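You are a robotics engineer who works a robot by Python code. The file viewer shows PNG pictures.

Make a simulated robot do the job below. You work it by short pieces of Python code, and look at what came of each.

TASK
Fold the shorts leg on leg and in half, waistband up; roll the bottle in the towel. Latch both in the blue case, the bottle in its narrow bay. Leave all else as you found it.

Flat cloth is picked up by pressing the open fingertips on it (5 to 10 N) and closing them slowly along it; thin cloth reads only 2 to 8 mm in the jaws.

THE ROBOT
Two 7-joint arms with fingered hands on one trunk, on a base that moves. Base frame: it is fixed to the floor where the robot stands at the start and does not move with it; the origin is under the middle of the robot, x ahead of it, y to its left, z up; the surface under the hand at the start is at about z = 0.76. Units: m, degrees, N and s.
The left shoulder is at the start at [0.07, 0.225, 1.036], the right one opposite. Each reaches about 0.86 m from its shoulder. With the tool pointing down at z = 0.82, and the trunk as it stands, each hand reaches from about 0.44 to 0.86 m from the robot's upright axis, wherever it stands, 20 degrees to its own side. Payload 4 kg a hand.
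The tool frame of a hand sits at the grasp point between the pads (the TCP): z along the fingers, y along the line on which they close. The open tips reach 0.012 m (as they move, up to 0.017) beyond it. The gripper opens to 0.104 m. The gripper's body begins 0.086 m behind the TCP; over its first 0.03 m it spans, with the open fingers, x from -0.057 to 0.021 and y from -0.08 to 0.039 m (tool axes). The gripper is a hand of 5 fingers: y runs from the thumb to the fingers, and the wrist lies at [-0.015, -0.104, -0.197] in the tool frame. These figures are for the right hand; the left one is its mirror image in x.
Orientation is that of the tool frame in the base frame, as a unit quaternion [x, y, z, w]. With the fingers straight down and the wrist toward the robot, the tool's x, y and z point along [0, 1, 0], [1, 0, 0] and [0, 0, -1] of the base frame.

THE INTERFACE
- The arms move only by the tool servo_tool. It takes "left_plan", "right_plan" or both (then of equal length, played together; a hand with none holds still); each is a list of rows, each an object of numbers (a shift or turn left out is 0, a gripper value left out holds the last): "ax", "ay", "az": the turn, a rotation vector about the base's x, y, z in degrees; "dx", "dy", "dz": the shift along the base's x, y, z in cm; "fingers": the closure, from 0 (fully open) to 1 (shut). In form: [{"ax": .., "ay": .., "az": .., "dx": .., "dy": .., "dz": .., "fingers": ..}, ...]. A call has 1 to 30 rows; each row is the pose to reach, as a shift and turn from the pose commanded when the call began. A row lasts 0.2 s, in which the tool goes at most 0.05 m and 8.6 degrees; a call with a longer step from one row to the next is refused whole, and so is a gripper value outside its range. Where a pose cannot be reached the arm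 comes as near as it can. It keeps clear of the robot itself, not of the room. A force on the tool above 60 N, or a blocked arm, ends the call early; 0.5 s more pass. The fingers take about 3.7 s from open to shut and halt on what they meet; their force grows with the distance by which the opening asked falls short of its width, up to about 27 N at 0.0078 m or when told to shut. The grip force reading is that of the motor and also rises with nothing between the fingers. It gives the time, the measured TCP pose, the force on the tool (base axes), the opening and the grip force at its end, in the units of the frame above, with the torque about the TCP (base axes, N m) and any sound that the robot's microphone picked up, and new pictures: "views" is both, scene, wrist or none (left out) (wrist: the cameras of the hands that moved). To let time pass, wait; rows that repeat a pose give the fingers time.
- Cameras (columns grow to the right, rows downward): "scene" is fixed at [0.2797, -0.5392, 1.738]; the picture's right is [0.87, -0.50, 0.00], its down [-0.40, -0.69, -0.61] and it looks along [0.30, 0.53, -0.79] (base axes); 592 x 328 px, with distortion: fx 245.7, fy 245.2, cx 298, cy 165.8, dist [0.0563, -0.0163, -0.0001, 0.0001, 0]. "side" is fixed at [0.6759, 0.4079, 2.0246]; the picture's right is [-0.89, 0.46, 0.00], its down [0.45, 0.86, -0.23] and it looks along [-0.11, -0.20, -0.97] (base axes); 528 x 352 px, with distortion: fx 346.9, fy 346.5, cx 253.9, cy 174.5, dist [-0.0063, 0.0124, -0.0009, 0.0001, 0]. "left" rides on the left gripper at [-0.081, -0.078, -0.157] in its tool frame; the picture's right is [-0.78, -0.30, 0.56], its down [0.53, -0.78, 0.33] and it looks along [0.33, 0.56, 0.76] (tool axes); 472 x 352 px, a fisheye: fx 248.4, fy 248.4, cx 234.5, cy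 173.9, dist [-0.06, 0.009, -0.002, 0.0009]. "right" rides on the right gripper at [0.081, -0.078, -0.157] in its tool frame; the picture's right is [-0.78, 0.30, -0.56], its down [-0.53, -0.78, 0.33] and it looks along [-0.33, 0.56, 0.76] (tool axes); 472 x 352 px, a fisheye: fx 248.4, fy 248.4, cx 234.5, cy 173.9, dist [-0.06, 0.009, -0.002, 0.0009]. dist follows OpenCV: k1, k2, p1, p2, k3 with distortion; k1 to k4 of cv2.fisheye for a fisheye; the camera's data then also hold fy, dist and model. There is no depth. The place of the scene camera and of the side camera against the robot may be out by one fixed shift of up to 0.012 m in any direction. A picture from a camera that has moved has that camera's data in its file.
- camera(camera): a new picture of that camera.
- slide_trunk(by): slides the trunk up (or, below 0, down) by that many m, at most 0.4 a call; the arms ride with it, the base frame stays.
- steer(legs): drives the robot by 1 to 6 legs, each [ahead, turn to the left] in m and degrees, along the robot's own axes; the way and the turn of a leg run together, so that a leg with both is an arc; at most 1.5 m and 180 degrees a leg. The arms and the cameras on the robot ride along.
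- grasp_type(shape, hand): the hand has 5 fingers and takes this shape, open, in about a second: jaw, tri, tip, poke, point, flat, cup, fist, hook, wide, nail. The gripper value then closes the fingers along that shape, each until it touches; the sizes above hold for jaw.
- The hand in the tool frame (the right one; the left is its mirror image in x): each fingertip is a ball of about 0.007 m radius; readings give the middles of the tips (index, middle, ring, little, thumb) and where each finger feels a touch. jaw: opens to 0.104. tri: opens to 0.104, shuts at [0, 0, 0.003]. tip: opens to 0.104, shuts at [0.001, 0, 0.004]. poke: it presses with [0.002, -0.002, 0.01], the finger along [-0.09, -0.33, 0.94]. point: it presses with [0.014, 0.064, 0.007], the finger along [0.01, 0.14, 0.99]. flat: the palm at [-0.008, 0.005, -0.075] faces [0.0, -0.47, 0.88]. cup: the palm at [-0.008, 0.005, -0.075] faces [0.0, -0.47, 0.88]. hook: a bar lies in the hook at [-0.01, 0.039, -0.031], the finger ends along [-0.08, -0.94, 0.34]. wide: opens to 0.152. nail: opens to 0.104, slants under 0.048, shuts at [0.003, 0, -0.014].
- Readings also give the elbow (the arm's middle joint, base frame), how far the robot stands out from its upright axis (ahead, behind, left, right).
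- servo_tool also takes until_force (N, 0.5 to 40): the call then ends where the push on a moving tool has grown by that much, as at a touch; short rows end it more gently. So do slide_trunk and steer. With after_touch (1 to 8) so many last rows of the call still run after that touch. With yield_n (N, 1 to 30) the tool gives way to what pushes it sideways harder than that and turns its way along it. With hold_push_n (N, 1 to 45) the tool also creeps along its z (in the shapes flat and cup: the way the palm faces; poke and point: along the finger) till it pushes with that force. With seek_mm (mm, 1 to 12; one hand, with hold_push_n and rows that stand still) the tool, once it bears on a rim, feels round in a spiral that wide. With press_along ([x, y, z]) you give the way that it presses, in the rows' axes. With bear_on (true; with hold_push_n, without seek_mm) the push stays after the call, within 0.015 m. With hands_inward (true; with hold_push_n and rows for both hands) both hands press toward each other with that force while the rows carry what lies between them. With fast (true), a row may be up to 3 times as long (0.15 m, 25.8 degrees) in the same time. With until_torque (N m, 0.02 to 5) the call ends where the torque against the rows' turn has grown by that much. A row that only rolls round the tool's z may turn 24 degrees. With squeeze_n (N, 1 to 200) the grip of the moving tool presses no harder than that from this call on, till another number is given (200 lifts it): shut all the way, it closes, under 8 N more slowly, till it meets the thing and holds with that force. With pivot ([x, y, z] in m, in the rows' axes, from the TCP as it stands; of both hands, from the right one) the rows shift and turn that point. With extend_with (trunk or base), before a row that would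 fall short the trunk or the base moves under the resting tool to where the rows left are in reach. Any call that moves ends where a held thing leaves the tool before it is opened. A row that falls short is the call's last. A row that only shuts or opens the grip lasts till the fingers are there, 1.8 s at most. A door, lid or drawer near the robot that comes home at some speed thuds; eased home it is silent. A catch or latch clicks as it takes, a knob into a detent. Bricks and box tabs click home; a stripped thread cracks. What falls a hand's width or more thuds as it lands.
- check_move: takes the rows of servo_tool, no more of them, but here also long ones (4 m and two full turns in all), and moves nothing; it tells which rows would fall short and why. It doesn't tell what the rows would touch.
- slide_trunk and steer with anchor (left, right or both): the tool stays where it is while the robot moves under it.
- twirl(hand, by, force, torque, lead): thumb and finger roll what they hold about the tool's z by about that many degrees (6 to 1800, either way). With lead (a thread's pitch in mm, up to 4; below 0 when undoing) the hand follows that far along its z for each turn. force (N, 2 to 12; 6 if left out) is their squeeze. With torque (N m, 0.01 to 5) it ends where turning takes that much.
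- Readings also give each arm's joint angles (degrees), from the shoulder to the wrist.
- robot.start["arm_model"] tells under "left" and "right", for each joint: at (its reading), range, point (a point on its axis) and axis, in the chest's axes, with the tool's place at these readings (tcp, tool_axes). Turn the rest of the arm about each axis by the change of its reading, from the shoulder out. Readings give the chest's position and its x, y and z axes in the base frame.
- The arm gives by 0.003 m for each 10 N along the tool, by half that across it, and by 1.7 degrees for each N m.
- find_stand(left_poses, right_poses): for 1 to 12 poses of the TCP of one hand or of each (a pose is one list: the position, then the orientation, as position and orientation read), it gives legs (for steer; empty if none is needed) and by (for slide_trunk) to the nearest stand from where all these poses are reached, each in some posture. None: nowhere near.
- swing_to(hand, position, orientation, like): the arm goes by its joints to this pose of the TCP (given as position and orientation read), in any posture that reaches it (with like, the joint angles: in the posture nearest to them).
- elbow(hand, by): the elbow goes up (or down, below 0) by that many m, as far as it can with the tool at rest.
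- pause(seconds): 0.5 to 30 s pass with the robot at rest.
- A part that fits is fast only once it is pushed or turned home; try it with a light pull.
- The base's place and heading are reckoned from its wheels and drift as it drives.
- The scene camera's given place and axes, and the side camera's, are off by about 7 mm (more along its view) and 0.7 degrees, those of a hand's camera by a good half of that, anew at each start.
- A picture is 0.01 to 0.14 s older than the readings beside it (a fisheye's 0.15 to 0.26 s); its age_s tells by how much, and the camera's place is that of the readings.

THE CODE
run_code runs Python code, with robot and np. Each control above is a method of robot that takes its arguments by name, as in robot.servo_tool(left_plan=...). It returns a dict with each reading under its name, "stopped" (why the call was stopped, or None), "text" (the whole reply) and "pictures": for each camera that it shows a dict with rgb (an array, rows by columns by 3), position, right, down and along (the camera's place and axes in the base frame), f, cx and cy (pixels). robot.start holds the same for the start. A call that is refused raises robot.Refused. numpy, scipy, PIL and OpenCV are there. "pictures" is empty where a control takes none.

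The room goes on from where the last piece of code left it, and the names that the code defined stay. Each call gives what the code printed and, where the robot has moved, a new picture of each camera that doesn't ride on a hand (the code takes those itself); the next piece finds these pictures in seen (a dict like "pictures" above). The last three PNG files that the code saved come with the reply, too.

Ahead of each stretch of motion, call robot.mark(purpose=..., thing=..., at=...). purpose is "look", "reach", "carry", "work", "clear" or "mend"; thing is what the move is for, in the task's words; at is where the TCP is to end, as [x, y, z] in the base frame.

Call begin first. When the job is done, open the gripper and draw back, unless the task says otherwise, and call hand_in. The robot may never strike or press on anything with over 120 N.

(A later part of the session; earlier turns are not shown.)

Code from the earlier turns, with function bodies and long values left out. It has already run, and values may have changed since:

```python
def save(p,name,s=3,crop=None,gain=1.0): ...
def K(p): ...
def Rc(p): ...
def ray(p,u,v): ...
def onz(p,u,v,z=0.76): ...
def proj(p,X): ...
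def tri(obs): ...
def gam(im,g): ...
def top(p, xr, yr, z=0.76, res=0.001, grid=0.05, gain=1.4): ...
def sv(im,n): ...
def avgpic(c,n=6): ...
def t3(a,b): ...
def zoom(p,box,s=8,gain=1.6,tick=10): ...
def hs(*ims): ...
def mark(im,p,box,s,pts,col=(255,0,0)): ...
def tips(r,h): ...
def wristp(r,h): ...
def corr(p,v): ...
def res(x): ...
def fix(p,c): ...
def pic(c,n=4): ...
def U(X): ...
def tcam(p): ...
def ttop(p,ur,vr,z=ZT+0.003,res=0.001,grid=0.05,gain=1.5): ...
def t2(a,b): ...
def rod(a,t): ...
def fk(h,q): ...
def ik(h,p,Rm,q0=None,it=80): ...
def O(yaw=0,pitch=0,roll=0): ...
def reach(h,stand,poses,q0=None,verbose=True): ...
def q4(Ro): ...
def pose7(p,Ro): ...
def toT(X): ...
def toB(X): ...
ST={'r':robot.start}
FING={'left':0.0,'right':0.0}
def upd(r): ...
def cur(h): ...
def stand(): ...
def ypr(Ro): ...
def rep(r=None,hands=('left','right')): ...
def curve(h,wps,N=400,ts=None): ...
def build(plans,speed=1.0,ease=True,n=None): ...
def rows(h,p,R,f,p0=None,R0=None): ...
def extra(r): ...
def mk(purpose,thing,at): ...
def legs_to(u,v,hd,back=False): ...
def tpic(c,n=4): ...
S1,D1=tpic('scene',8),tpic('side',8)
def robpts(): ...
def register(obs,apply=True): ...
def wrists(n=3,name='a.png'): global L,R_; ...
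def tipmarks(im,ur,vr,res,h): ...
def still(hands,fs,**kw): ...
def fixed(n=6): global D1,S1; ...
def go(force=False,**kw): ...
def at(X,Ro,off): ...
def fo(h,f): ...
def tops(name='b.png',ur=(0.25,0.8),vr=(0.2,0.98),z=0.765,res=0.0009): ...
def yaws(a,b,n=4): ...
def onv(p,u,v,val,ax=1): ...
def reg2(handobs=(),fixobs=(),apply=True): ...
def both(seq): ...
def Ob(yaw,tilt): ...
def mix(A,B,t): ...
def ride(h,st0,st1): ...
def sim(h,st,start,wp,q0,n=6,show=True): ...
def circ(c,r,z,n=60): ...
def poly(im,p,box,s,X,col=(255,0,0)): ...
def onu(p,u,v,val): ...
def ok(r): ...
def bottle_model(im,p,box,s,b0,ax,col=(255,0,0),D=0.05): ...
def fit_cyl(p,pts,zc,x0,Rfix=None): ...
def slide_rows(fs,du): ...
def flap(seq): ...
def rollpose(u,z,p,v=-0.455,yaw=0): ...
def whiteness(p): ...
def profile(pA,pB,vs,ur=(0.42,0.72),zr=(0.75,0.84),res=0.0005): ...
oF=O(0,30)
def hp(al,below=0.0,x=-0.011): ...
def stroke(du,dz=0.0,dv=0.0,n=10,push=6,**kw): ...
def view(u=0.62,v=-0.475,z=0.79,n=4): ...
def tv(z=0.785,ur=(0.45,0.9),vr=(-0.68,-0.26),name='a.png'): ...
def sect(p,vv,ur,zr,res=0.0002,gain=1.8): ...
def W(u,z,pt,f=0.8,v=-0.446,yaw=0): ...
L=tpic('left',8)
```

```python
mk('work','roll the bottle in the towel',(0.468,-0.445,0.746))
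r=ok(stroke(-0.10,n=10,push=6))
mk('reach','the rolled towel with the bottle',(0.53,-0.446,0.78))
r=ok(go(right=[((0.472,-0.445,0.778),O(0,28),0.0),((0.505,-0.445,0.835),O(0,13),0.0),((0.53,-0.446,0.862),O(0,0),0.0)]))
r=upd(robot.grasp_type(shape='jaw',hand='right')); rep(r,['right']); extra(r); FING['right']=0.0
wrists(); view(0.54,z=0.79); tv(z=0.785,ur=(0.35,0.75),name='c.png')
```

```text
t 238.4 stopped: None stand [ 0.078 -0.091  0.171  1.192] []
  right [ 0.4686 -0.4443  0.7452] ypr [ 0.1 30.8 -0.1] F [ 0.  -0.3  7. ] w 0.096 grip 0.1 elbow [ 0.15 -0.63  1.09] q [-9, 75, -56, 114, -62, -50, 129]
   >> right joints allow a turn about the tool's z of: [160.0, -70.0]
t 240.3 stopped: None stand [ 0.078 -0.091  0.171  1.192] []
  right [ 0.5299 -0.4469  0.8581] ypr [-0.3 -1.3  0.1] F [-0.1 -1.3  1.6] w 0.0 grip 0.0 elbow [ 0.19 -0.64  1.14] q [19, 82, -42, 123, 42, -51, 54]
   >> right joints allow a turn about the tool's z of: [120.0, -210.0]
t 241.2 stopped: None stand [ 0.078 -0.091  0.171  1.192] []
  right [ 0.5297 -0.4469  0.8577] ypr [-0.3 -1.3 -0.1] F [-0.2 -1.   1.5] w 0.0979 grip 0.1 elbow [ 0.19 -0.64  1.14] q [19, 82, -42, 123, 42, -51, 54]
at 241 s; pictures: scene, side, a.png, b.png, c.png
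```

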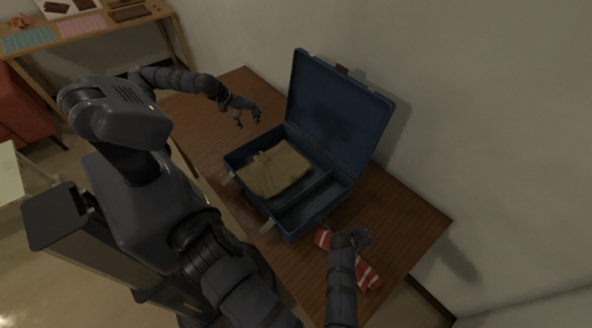

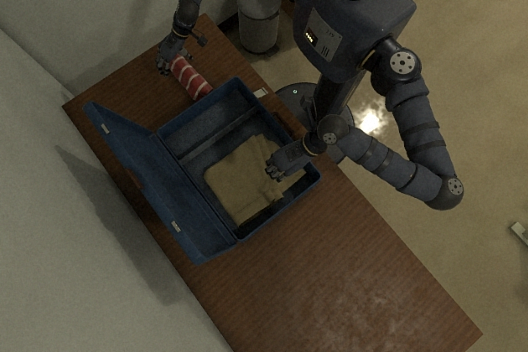

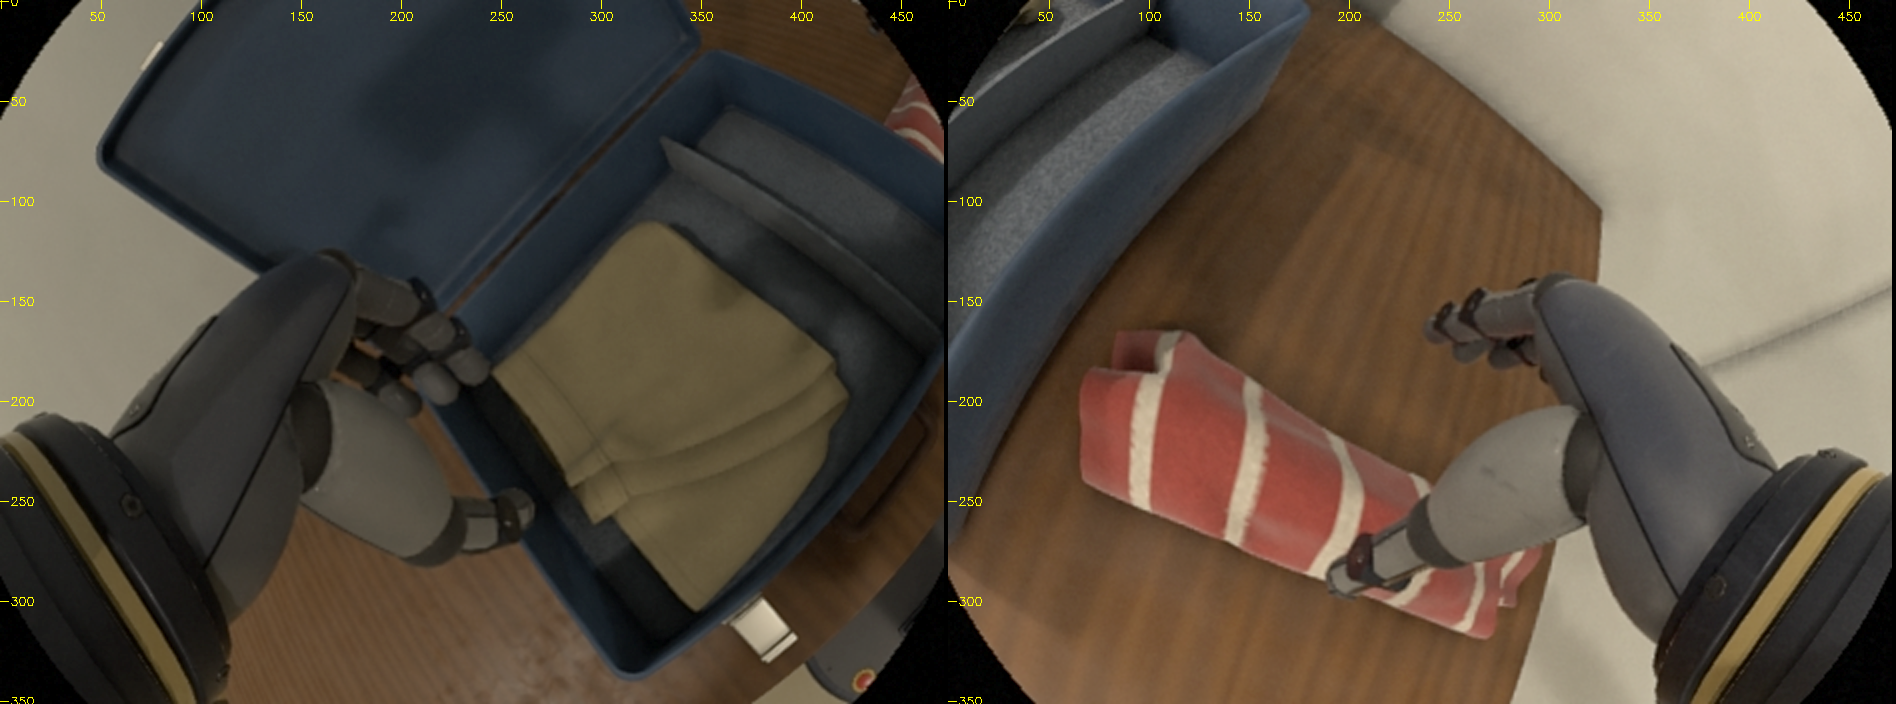

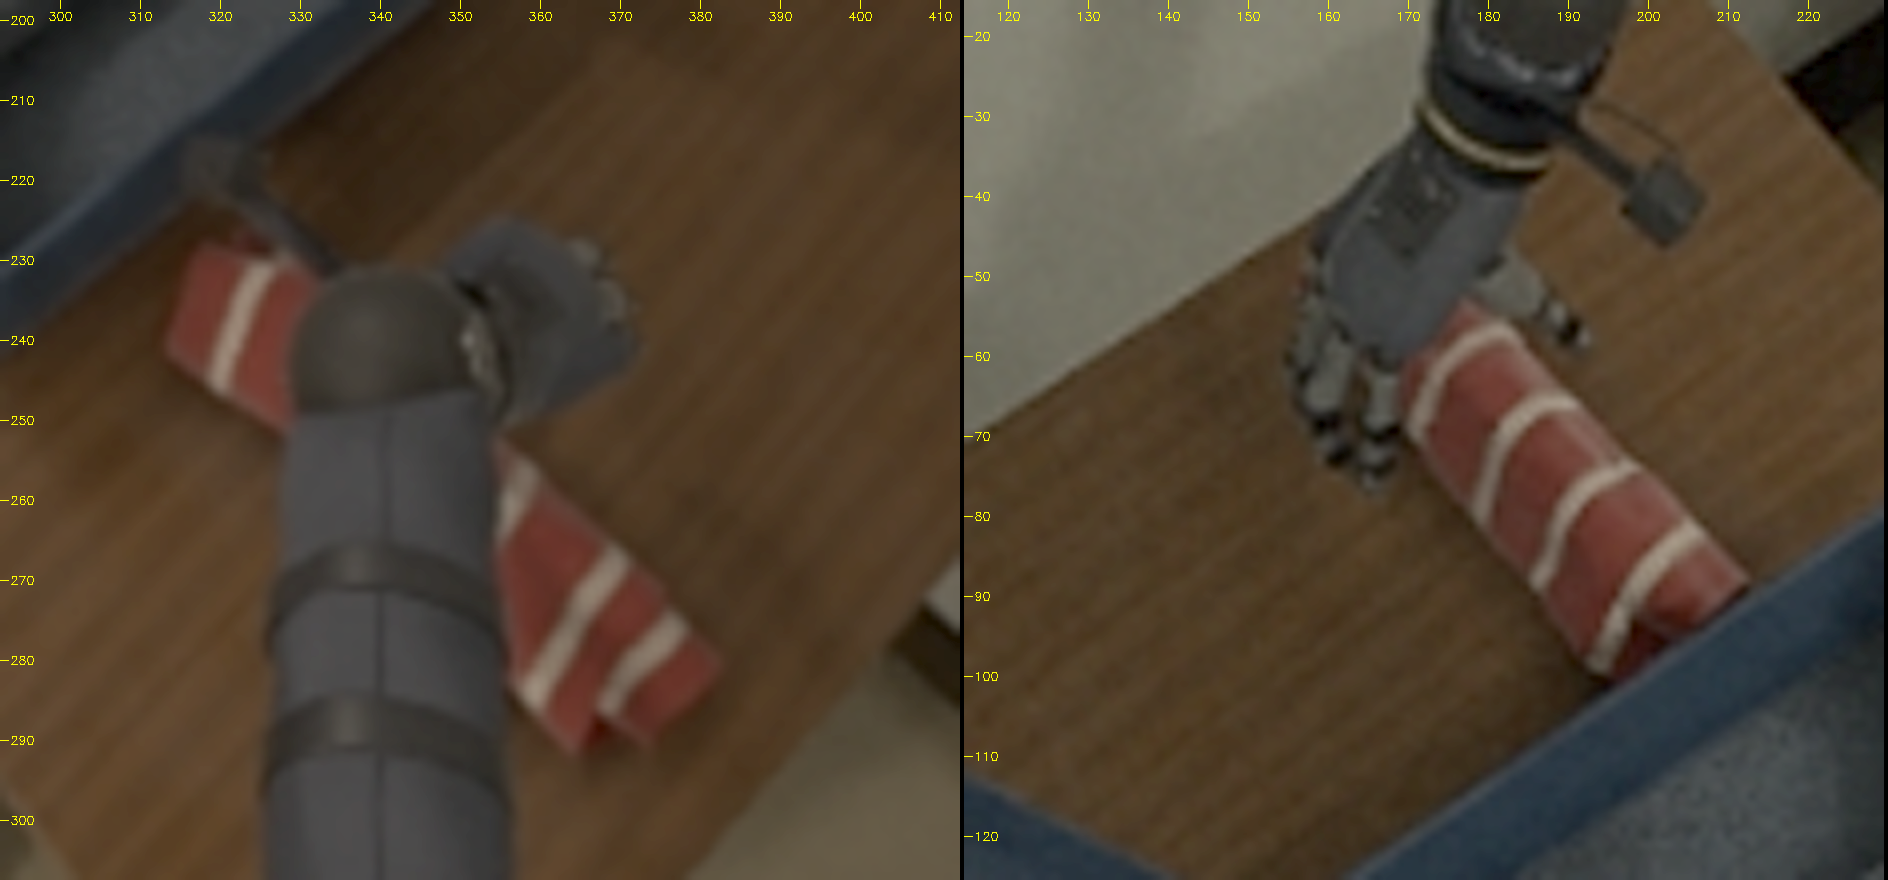

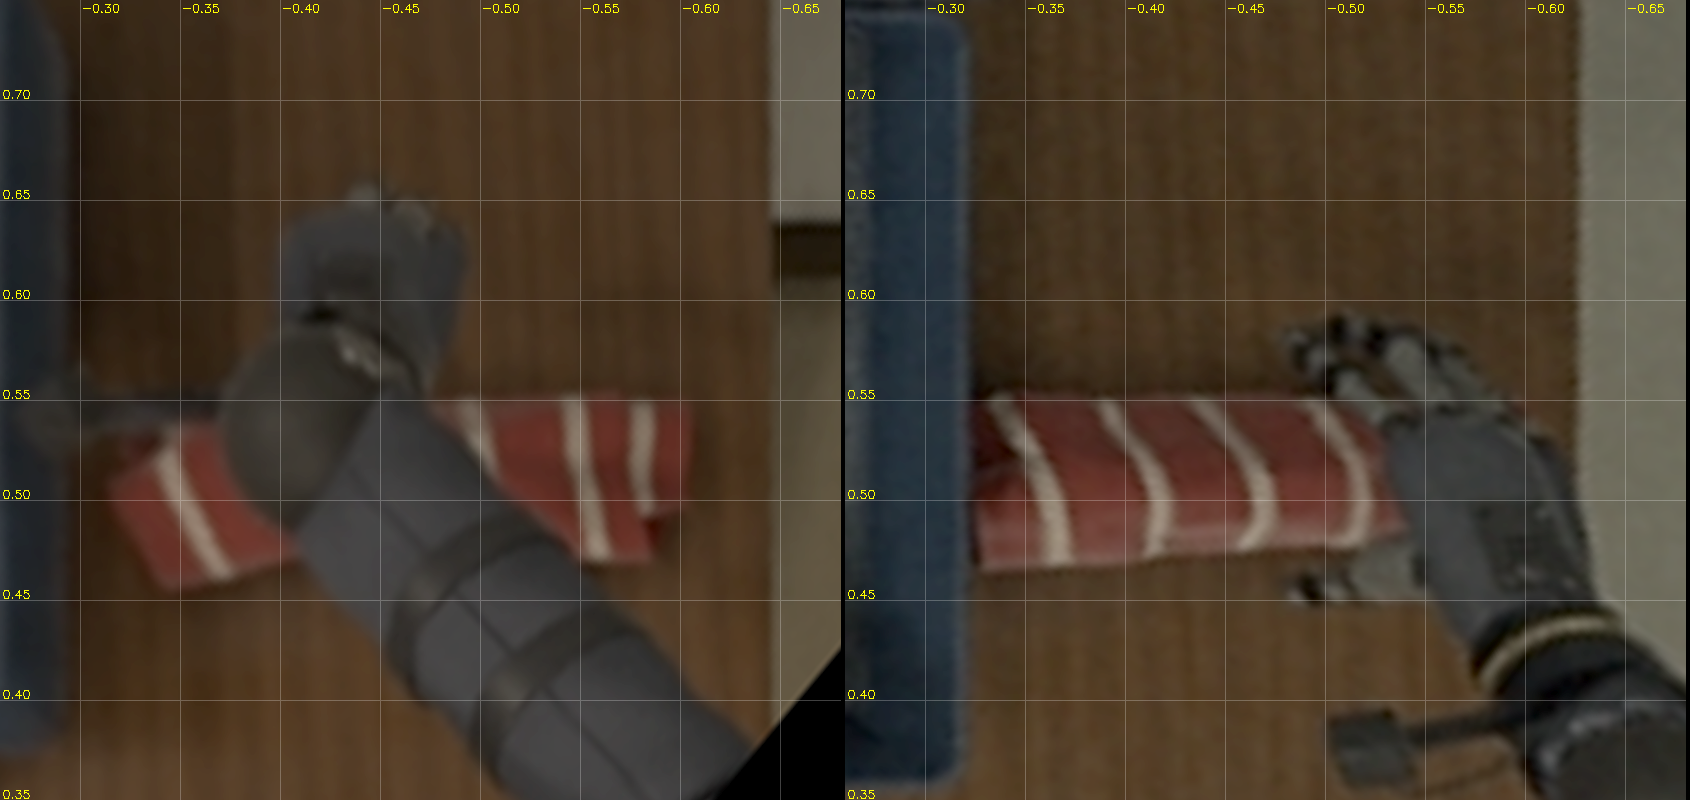

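```python
print(ST['r']['right_fingertips'])
R_=tpic('right',8); fixed(10)
sv(zoom(R_,(55,150,305,330),6,1.3,10),'a.png')
sv(zoom(D1,(160,48,218,106),16,1.6,5),'b.png')
```

```text
[[0.0063, 0.0592, 0.0029], [-0.0106, 0.061, 0.0032], [-0.0283, 0.0659, -0.0023], [-0.0446, 0.0597, -0.0212], [0.0089, -0.0522, 0.0037]]
at 241 s; pictures: a.png, b.png
```

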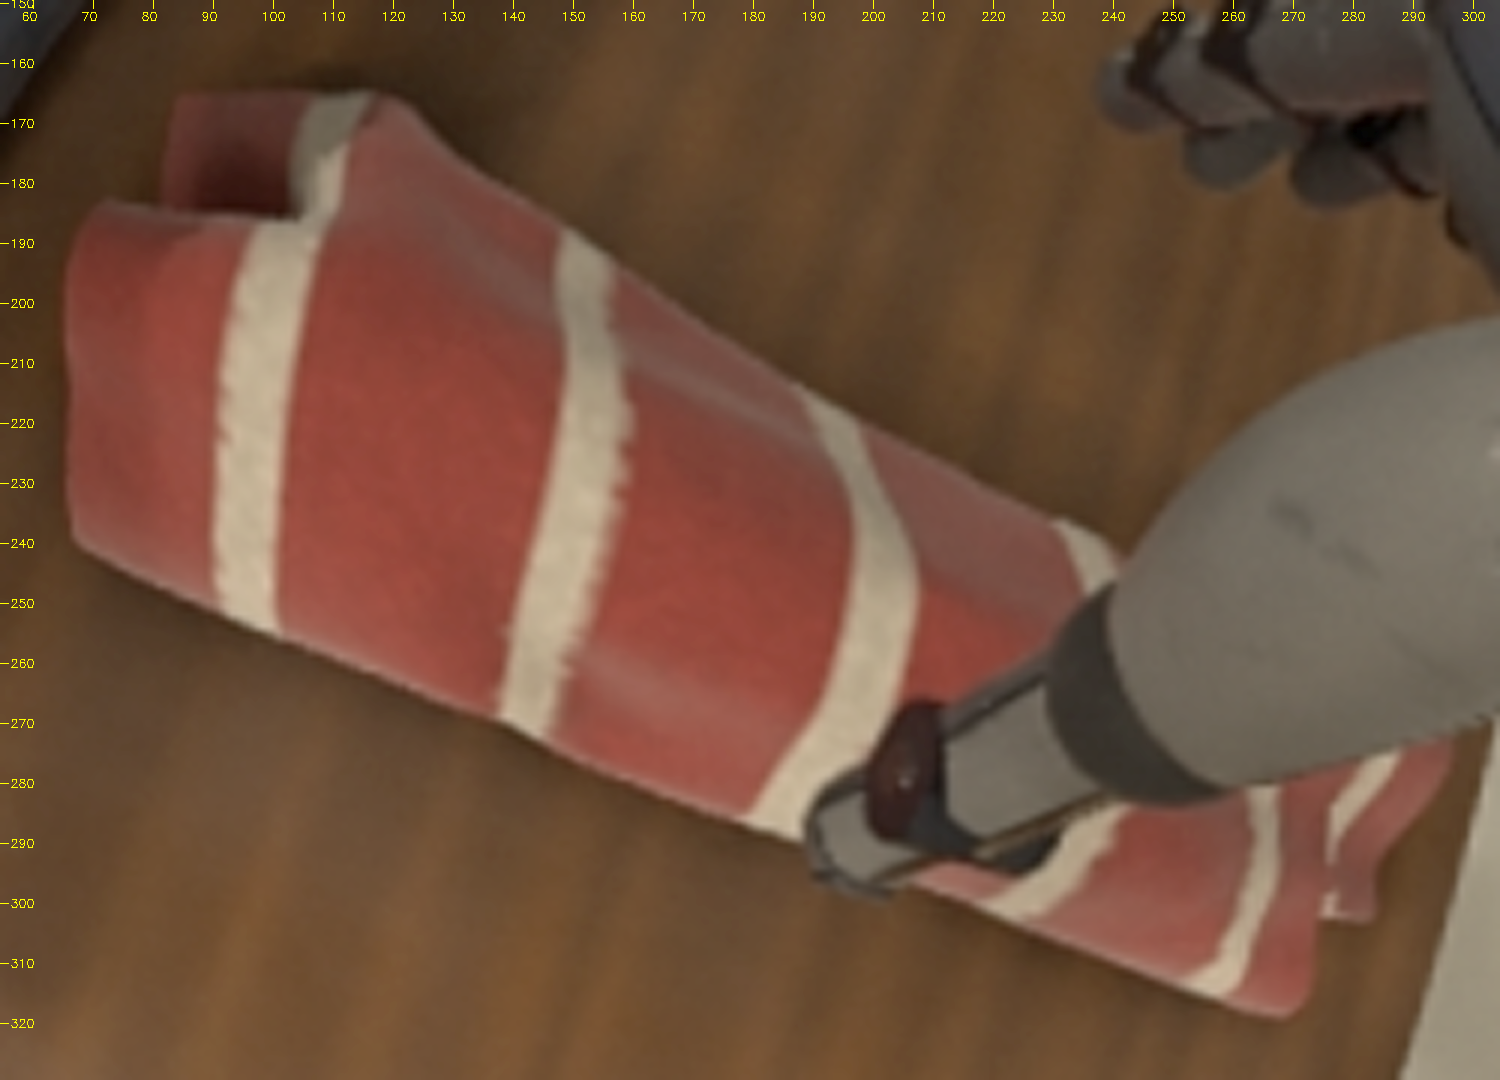

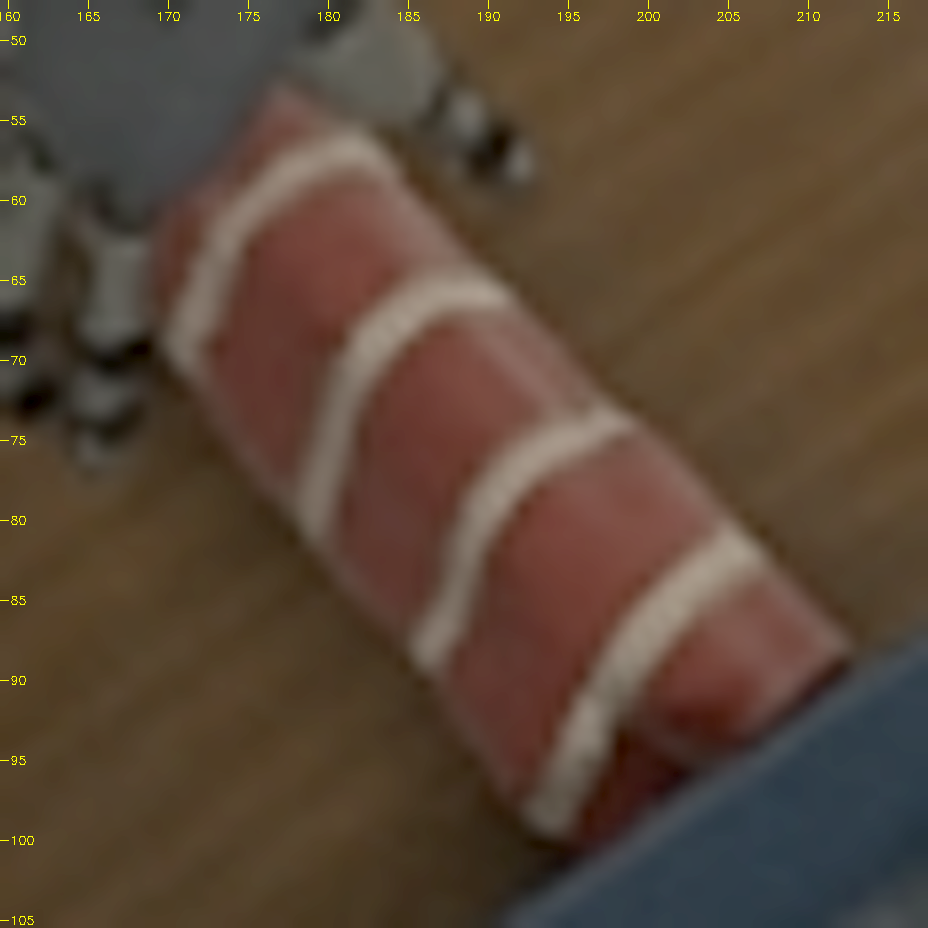

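```python
def curve3(pa,A,pb,B):
    B=np.array(B,float); t=np.linspace(0,len(B)-1,200); Bi=np.c_[np.interp(t,range(len(B)),B[:,0]),np.interp(t,range(len(B)),B[:,1])]
    for a in A:
        res=[tri([(pa,*a),(pb,*b)]) for b in Bi]; i=int(np.argmin([x[1][0] for x in res])); print('  ',a,res[i][0].round(3),res[i][1][0],i)
print('s2'); curve3(R_,[(152,191),(152.5,205),(154,218),(151,235),(146,255),(142,271)],D1,[(186,89.5),(188,85),(189,80.5),(191.5,77),(195,74.5),(198.5,73.5)])
print('s3'); curve3(R_,[(191,217),(197,230),(202,245),(200,260),(193,276),(183,288)],D1,[(178.7,81),(180,75.5),(181.5,70.5),(184,67.5),(187.5,65.5),(191,66)])
print('s1'); curve3(R_,[(110,167),(107,180),(100,195),(96,220),(95,240),(96,253)],D1,[(193.5,99.5),(196,93.5),(198.5,88),(202,84),(206,81.5)])
```

```text
s2
   (152, 191) [ 0.551 -0.389  0.782] 0.0007 0
   (152.5, 205) [ 0.542 -0.398  0.773] 0.0 17
   (154, 218) [ 0.531 -0.406  0.769] 0.0 39
   (151, 235) [ 0.505 -0.403  0.81 ] 0.0001 126
   (146, 255) [ 0.488 -0.408  0.801] 0.0 162
   (142, 271) [ 0.474 -0.415  0.783] 0.0001 192
s3
   (191, 217) [ 0.549 -0.439  0.782] 0.0 7
   (197, 230) [ 0.535 -0.446  0.795] 0.0 43
   (202, 245) [ 0.521 -0.454  0.802] 0.0 77
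   (200, 260) [ 0.518 -0.48   0.75 ] 0.0 64
   (193, 276) [ 0.489 -0.456  0.804] 0.0 162
   (183, 288) [ 0.476 -0.46   0.782] 0.0 198
s1
   (110, 167) [ 0.55  -0.339  0.778] 0.0 4
   (107, 180) [ 0.531 -0.345  0.793] 0.0 50
   (100, 195) [ 0.51  -0.348  0.813] 0.0001 108
   (96, 220) [ 0.491 -0.355  0.808] 0.0 153
   (95, 240) [ 0.477 -0.362  0.794] 0.0001 183
   (96, 253) [ 0.468 -0.368  0.781] 0.0005 199
at 241 s; pictures: none, as the robot has not moved
```

```python
mk('reach','the rolled towel with the bottle',(0.506,-0.446,0.779))
r=ok(go(right=[((0.509,-0.446,0.83),O(0,0),0.05),((0.506,-0.446,0.779),O(0,0),0.12)],n=7))
r=still(['right'],[0.35,0.5,0.65,0.8],squeeze_n=12)
wrists(); view(0.52)
# plan of the carry
b=go(right=[((0.506,-0.446,0.81),O(0,0),0.8),((0.515,-0.43,0.90),O(25,0),0.8),((0.54,-0.33,0.935),O(70,0),0.8),((0.552,-0.216,0.91),O(90,0),0.8)],check=True,speed=0.7)
sim('right',stand(),cur('right'),[((0.506,-0.446,0.81),O(0,0)),((0.515,-0.43,0.90),O(25,0)),((0.54,-0.33,0.935),O(70,0)),((0.552,-0.216,0.91),O(90,0)),((0.552,-0.216,0.79),O(90,0))],np.radians(ST['r']['right_joint angles']))
```

```text
t 243.2 stopped: None stand [ 0.078 -0.091  0.171  1.192] []
  right [ 0.5059 -0.446   0.779 ] ypr [ 0.2 -0.1  0.1] F [-1.3 -1.6  2.2] w 0.0901 grip 0.0 elbow [ 0.18 -0.64  1.11] q [10, 78, -46, 119, 24, -42, 64]
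   >> right joints allow a turn about the tool's z of: [120.0, -20.0]
t 246.7 stopped: None stand [ 0.078 -0.091  0.171  1.192] []
  right [ 0.5061 -0.4461  0.7792] ypr [ 0.2 -0.2  0.1] F [-0.9 -1.7  2. ] w 0.0432 grip 11.8 elbow [ 0.18 -0.64  1.11] q [10, 78, -46, 119, 24, -43, 64]
   >> right joints allow a turn about the tool's z of: [120.0, -20.0]
20 rows: every row is in reach
right fingertips at the last pose, as now bent (base frame): [[0.554, -0.099, 0.906], [0.571, -0.097, 0.906], [0.588, -0.095, 0.91], [0.603, -0.093, 0.922], [0.568, -0.157, 0.907]]
   right [ 0.506 -0.446  0.81 ] err 0.000 [ 12.  81. -45. 122.  29. -45.  62.] elb [ 0.18 -0.64  1.13] wr [ 0.4  -0.46  1.01]
   right [ 0.515 -0.43   0.9  ] err 0.000 [ 23.  89. -41. 123.  69. -39.  16.] elb [ 0.17 -0.65  1.18] wr [ 0.43 -0.49  1.1 ]
   right [ 0.54  -0.33   0.935] err 0.000 [ 41.  63. -40. 112.  93. -69. -34.] elb [ 0.26 -0.6   1.08] wr [ 0.52 -0.43  1.13]
   right [ 0.552 -0.216  0.91 ] err 0.000 [ 51.  44. -52. 104.  90. -76. -43.] elb [ 0.35 -0.53  1.04] wr [ 0.57 -0.32  1.11]
   right [ 0.552 -0.216  0.79 ] err 0.000 [ 42.  41. -58.  94.  85. -64. -54.] elb [ 0.33 -0.52  1.01] wr [ 0.57 -0.32  0.99]
at 247 s; pictures: scene, side, a.png, b.png
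```

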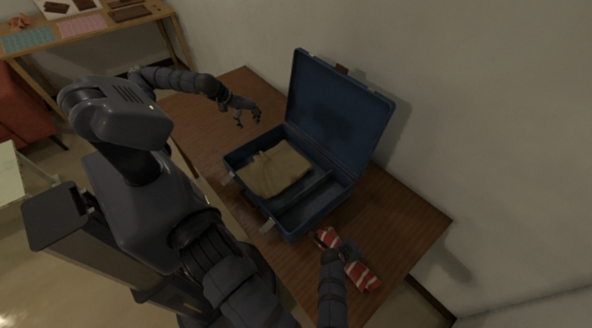

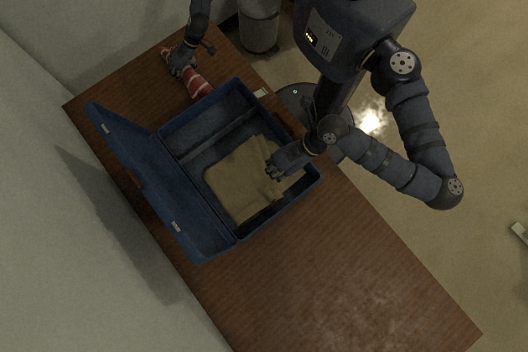

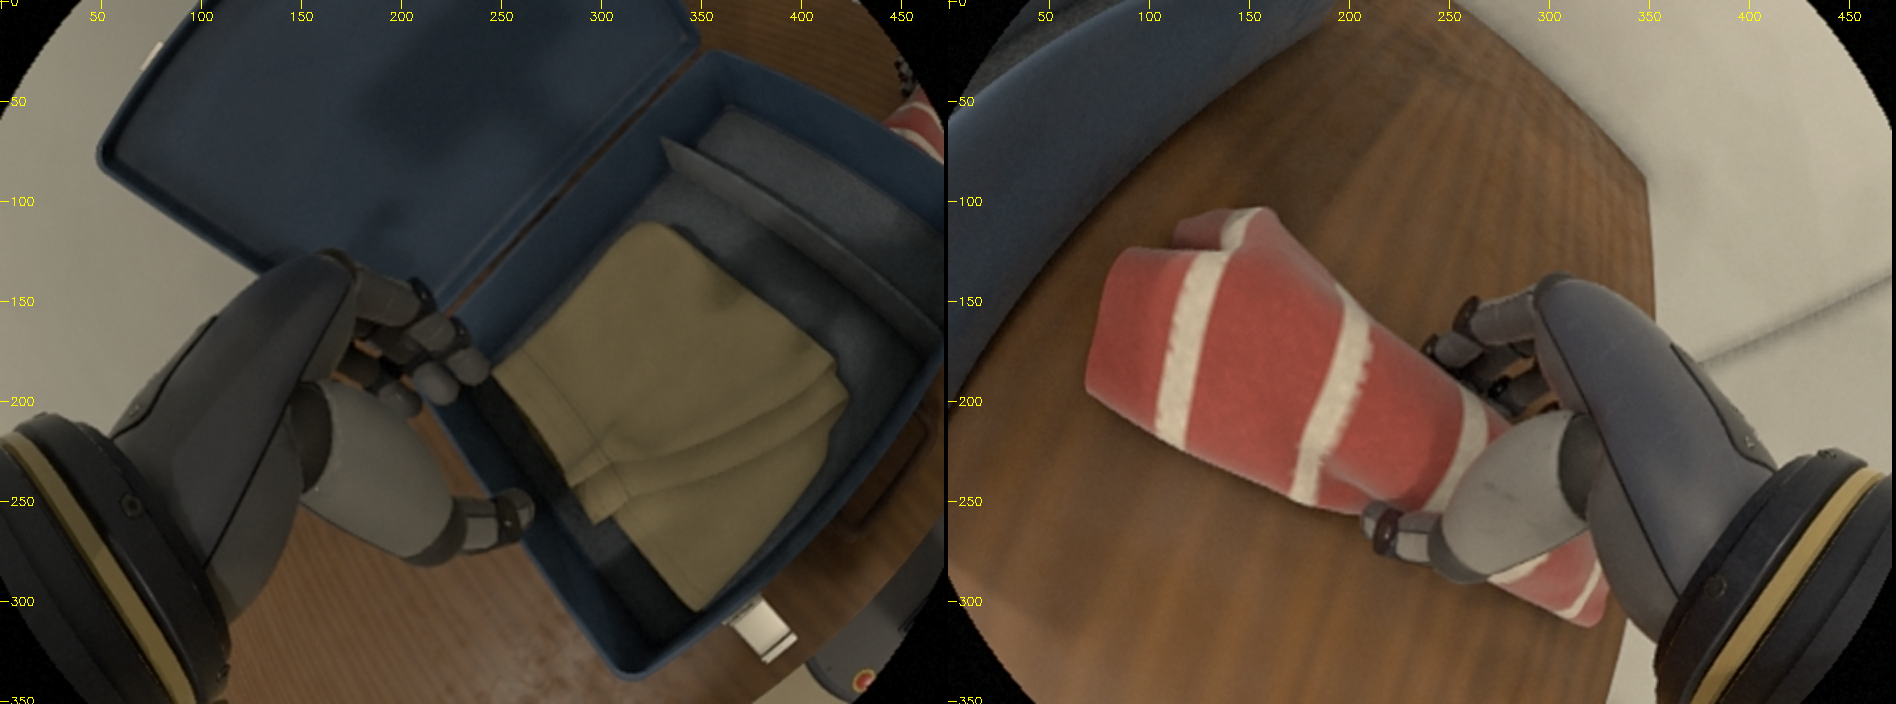

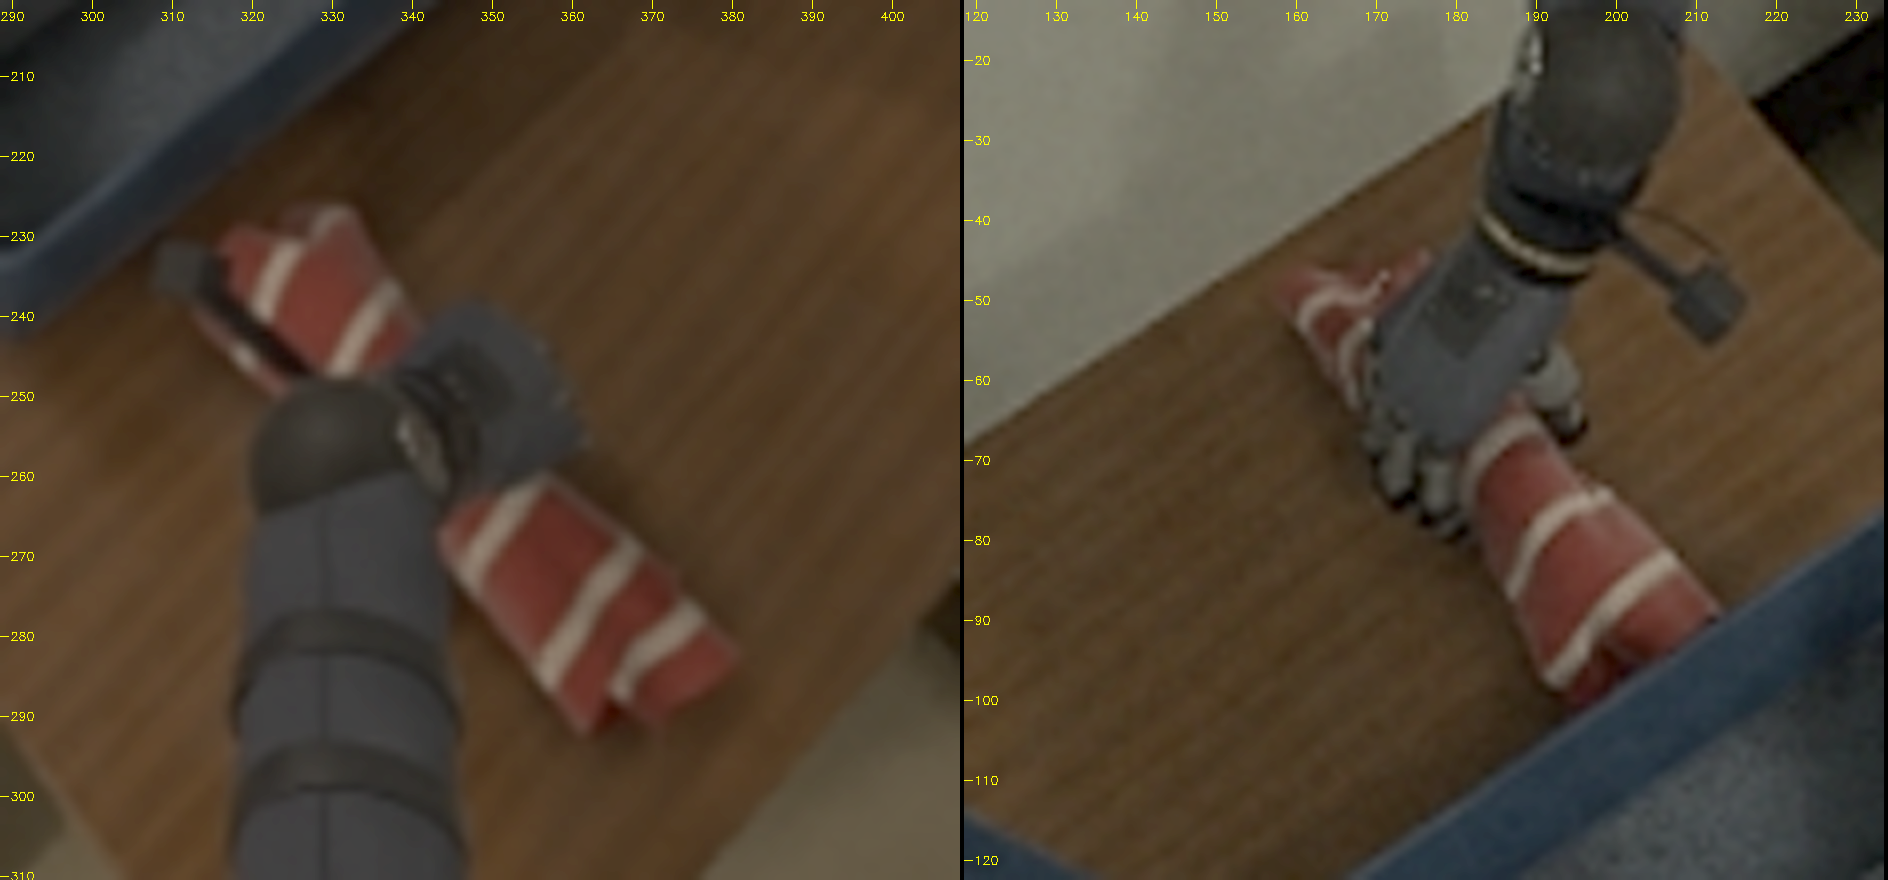

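```python
mk('carry','the rolled towel with the bottle',(0.552,-0.216,0.915))
r=ok(go(right=[((0.506,-0.446,0.81),O(0,0),0.8),((0.515,-0.435,0.90),O(25,0),0.8)],speed=0.6))
if r['right_width']>0.036:
    wrists(name='c.png')
else: print('grip changed')
view(0.52,z=0.9)
```

```text
t 249.5 stopped: None stand [ 0.078 -0.091  0.171  1.192] []
  right [ 0.5156 -0.4353  0.8994] ypr [24.7  0.2  0.1] F [-0.9 -0.9 -2.6] w 0.0429 grip 12.3 elbow [ 0.17 -0.65  1.19] q [18, 91, -38, 123, 70, -37, 16]
   >> right joints allow a turn about the tool's z of: [140.0, -190.0]
at 250 s; pictures: scene, side, c.png, b.png
```

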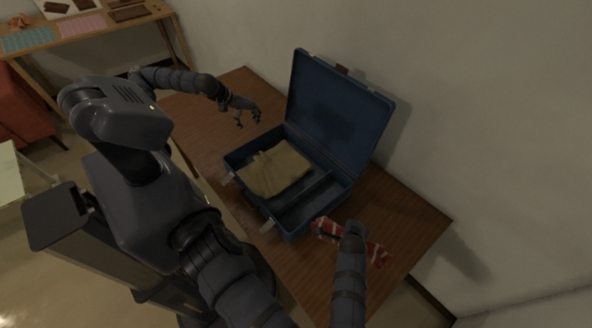

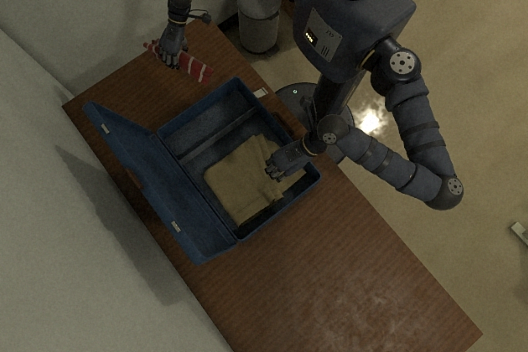

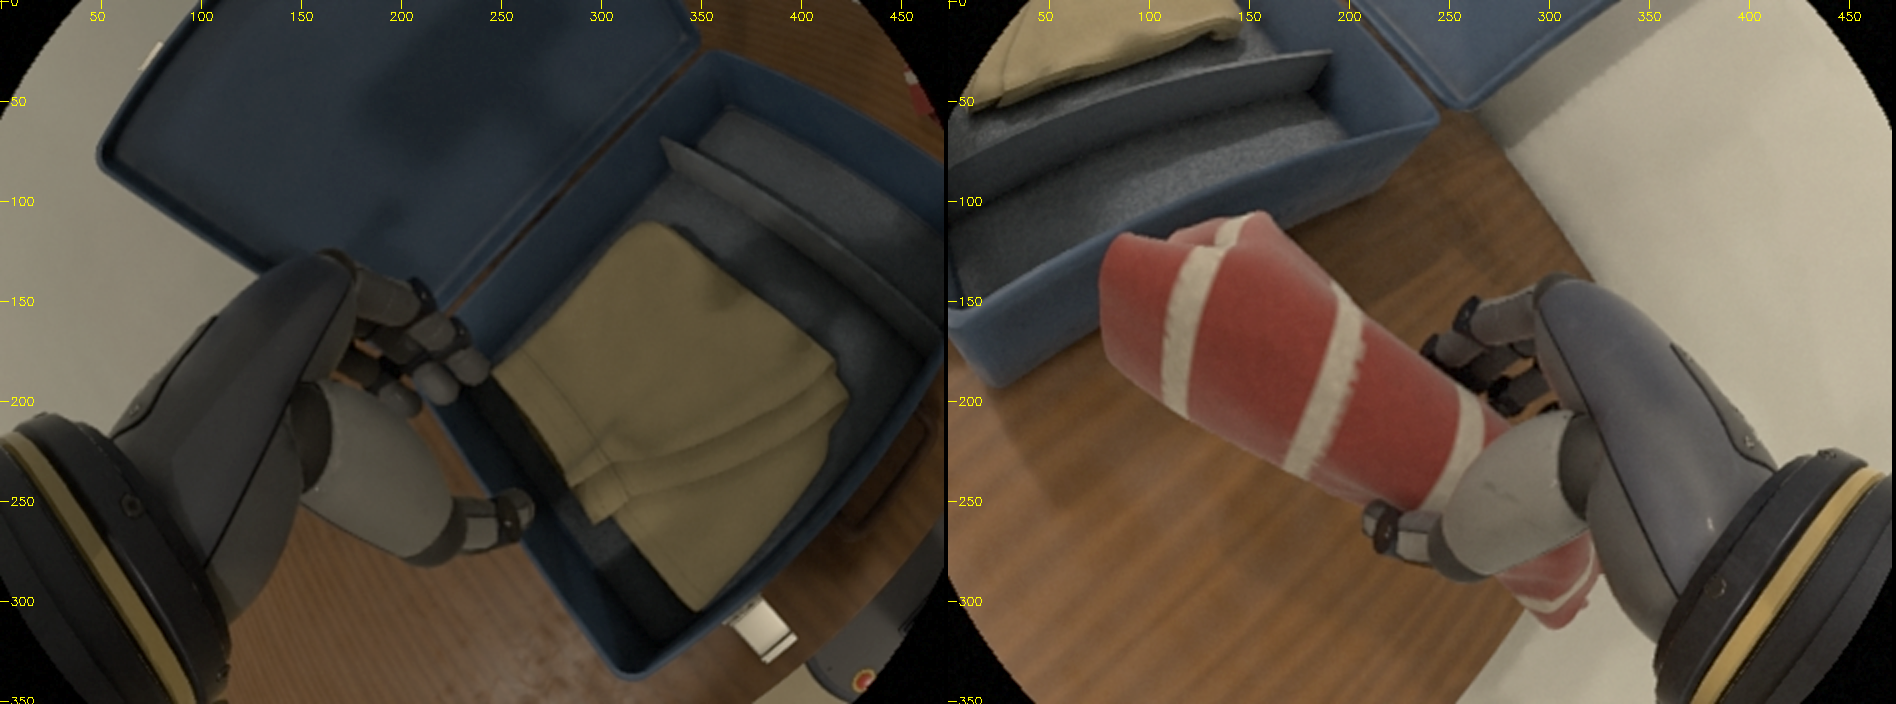

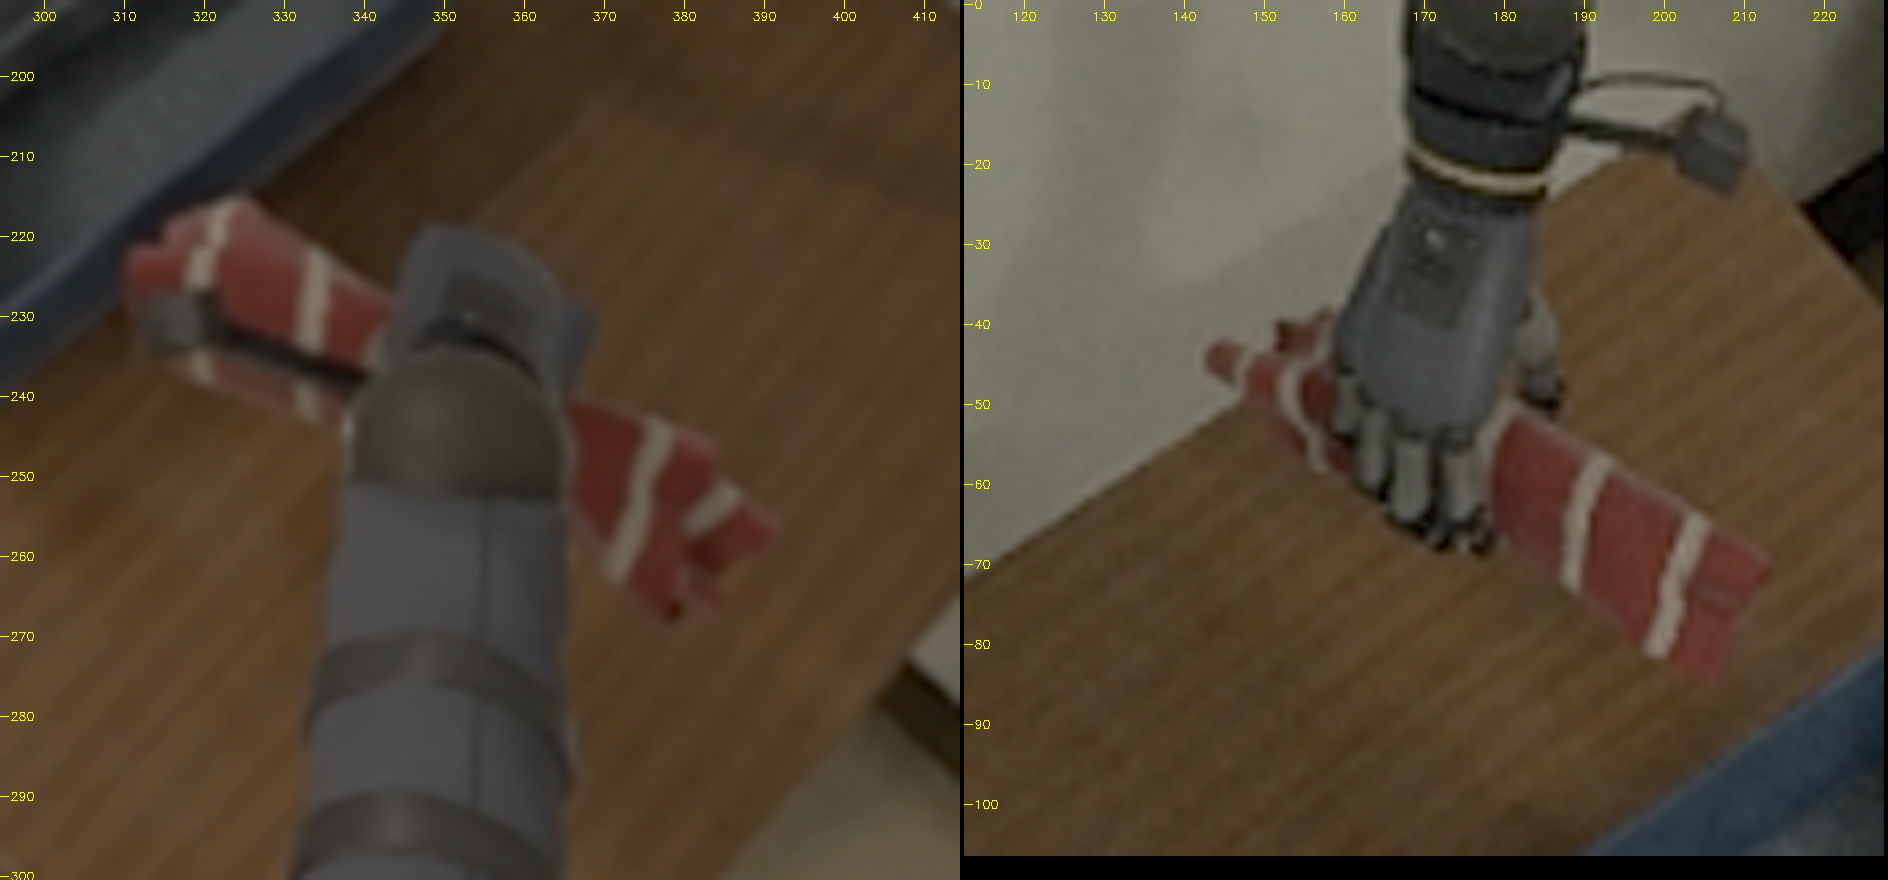

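```python
r=ok(go(right=[((0.535,-0.36,0.935),O(62,0),0.8),((0.55,-0.26,0.935),O(86,0),0.8),((0.552,-0.217,0.915),O(90,0),0.8)],speed=0.7))
wrists(); view(0.55,-0.22,0.87)
def ov(p,pts,box,s=2,gain=1.4):
    return mark(zoom(p,box,s,gain,50),p,box,s,pts)
def rect(u0,u1,v0,v1,z,n=12): 
    t=np.linspace(0,1,n); return np.vstack([np.c_[u0+(u1-u0)*t,np.full(n,v0),np.full(n,z)],np.c_[u0+(u1-u0)*t,np.full(n,v1),np.full(n,z)],np.c_[np.full(n,u0),v0+(v1-v0)*t,np.full(n,z)],np.c_[np.full(n,u1),v0+(v1-v0)*t,np.full(n,z)]])
pts=np.vstack([rect(0.38,0.745,-0.283,0.21,0.86,20),np.c_[np.linspace(0.385,0.738,12),np.full(12,-0.155),np.full(12,0.82)]])
sv(hs(ov(L,pts,(0,0,472,352)),ov(R_,pts,(0,0,472,352))),'c.png')
```

```text
t 253.1 stopped: None stand [ 0.078 -0.091  0.171  1.191] []
  right [ 0.5518 -0.2168  0.915 ] ypr [90.1 -0.1  0.2] F [-0.7 -1.4 -2.5] w 0.0429 grip 12.0 elbow [ 0.35 -0.53  1.03] q [48, 43, -47, 105, 88, -79, -42]
   >> right joints allow a turn about the tool's z of: [110.0, -150.0]
at 253 s; pictures: scene, side, a.png, b.png, c.png
```

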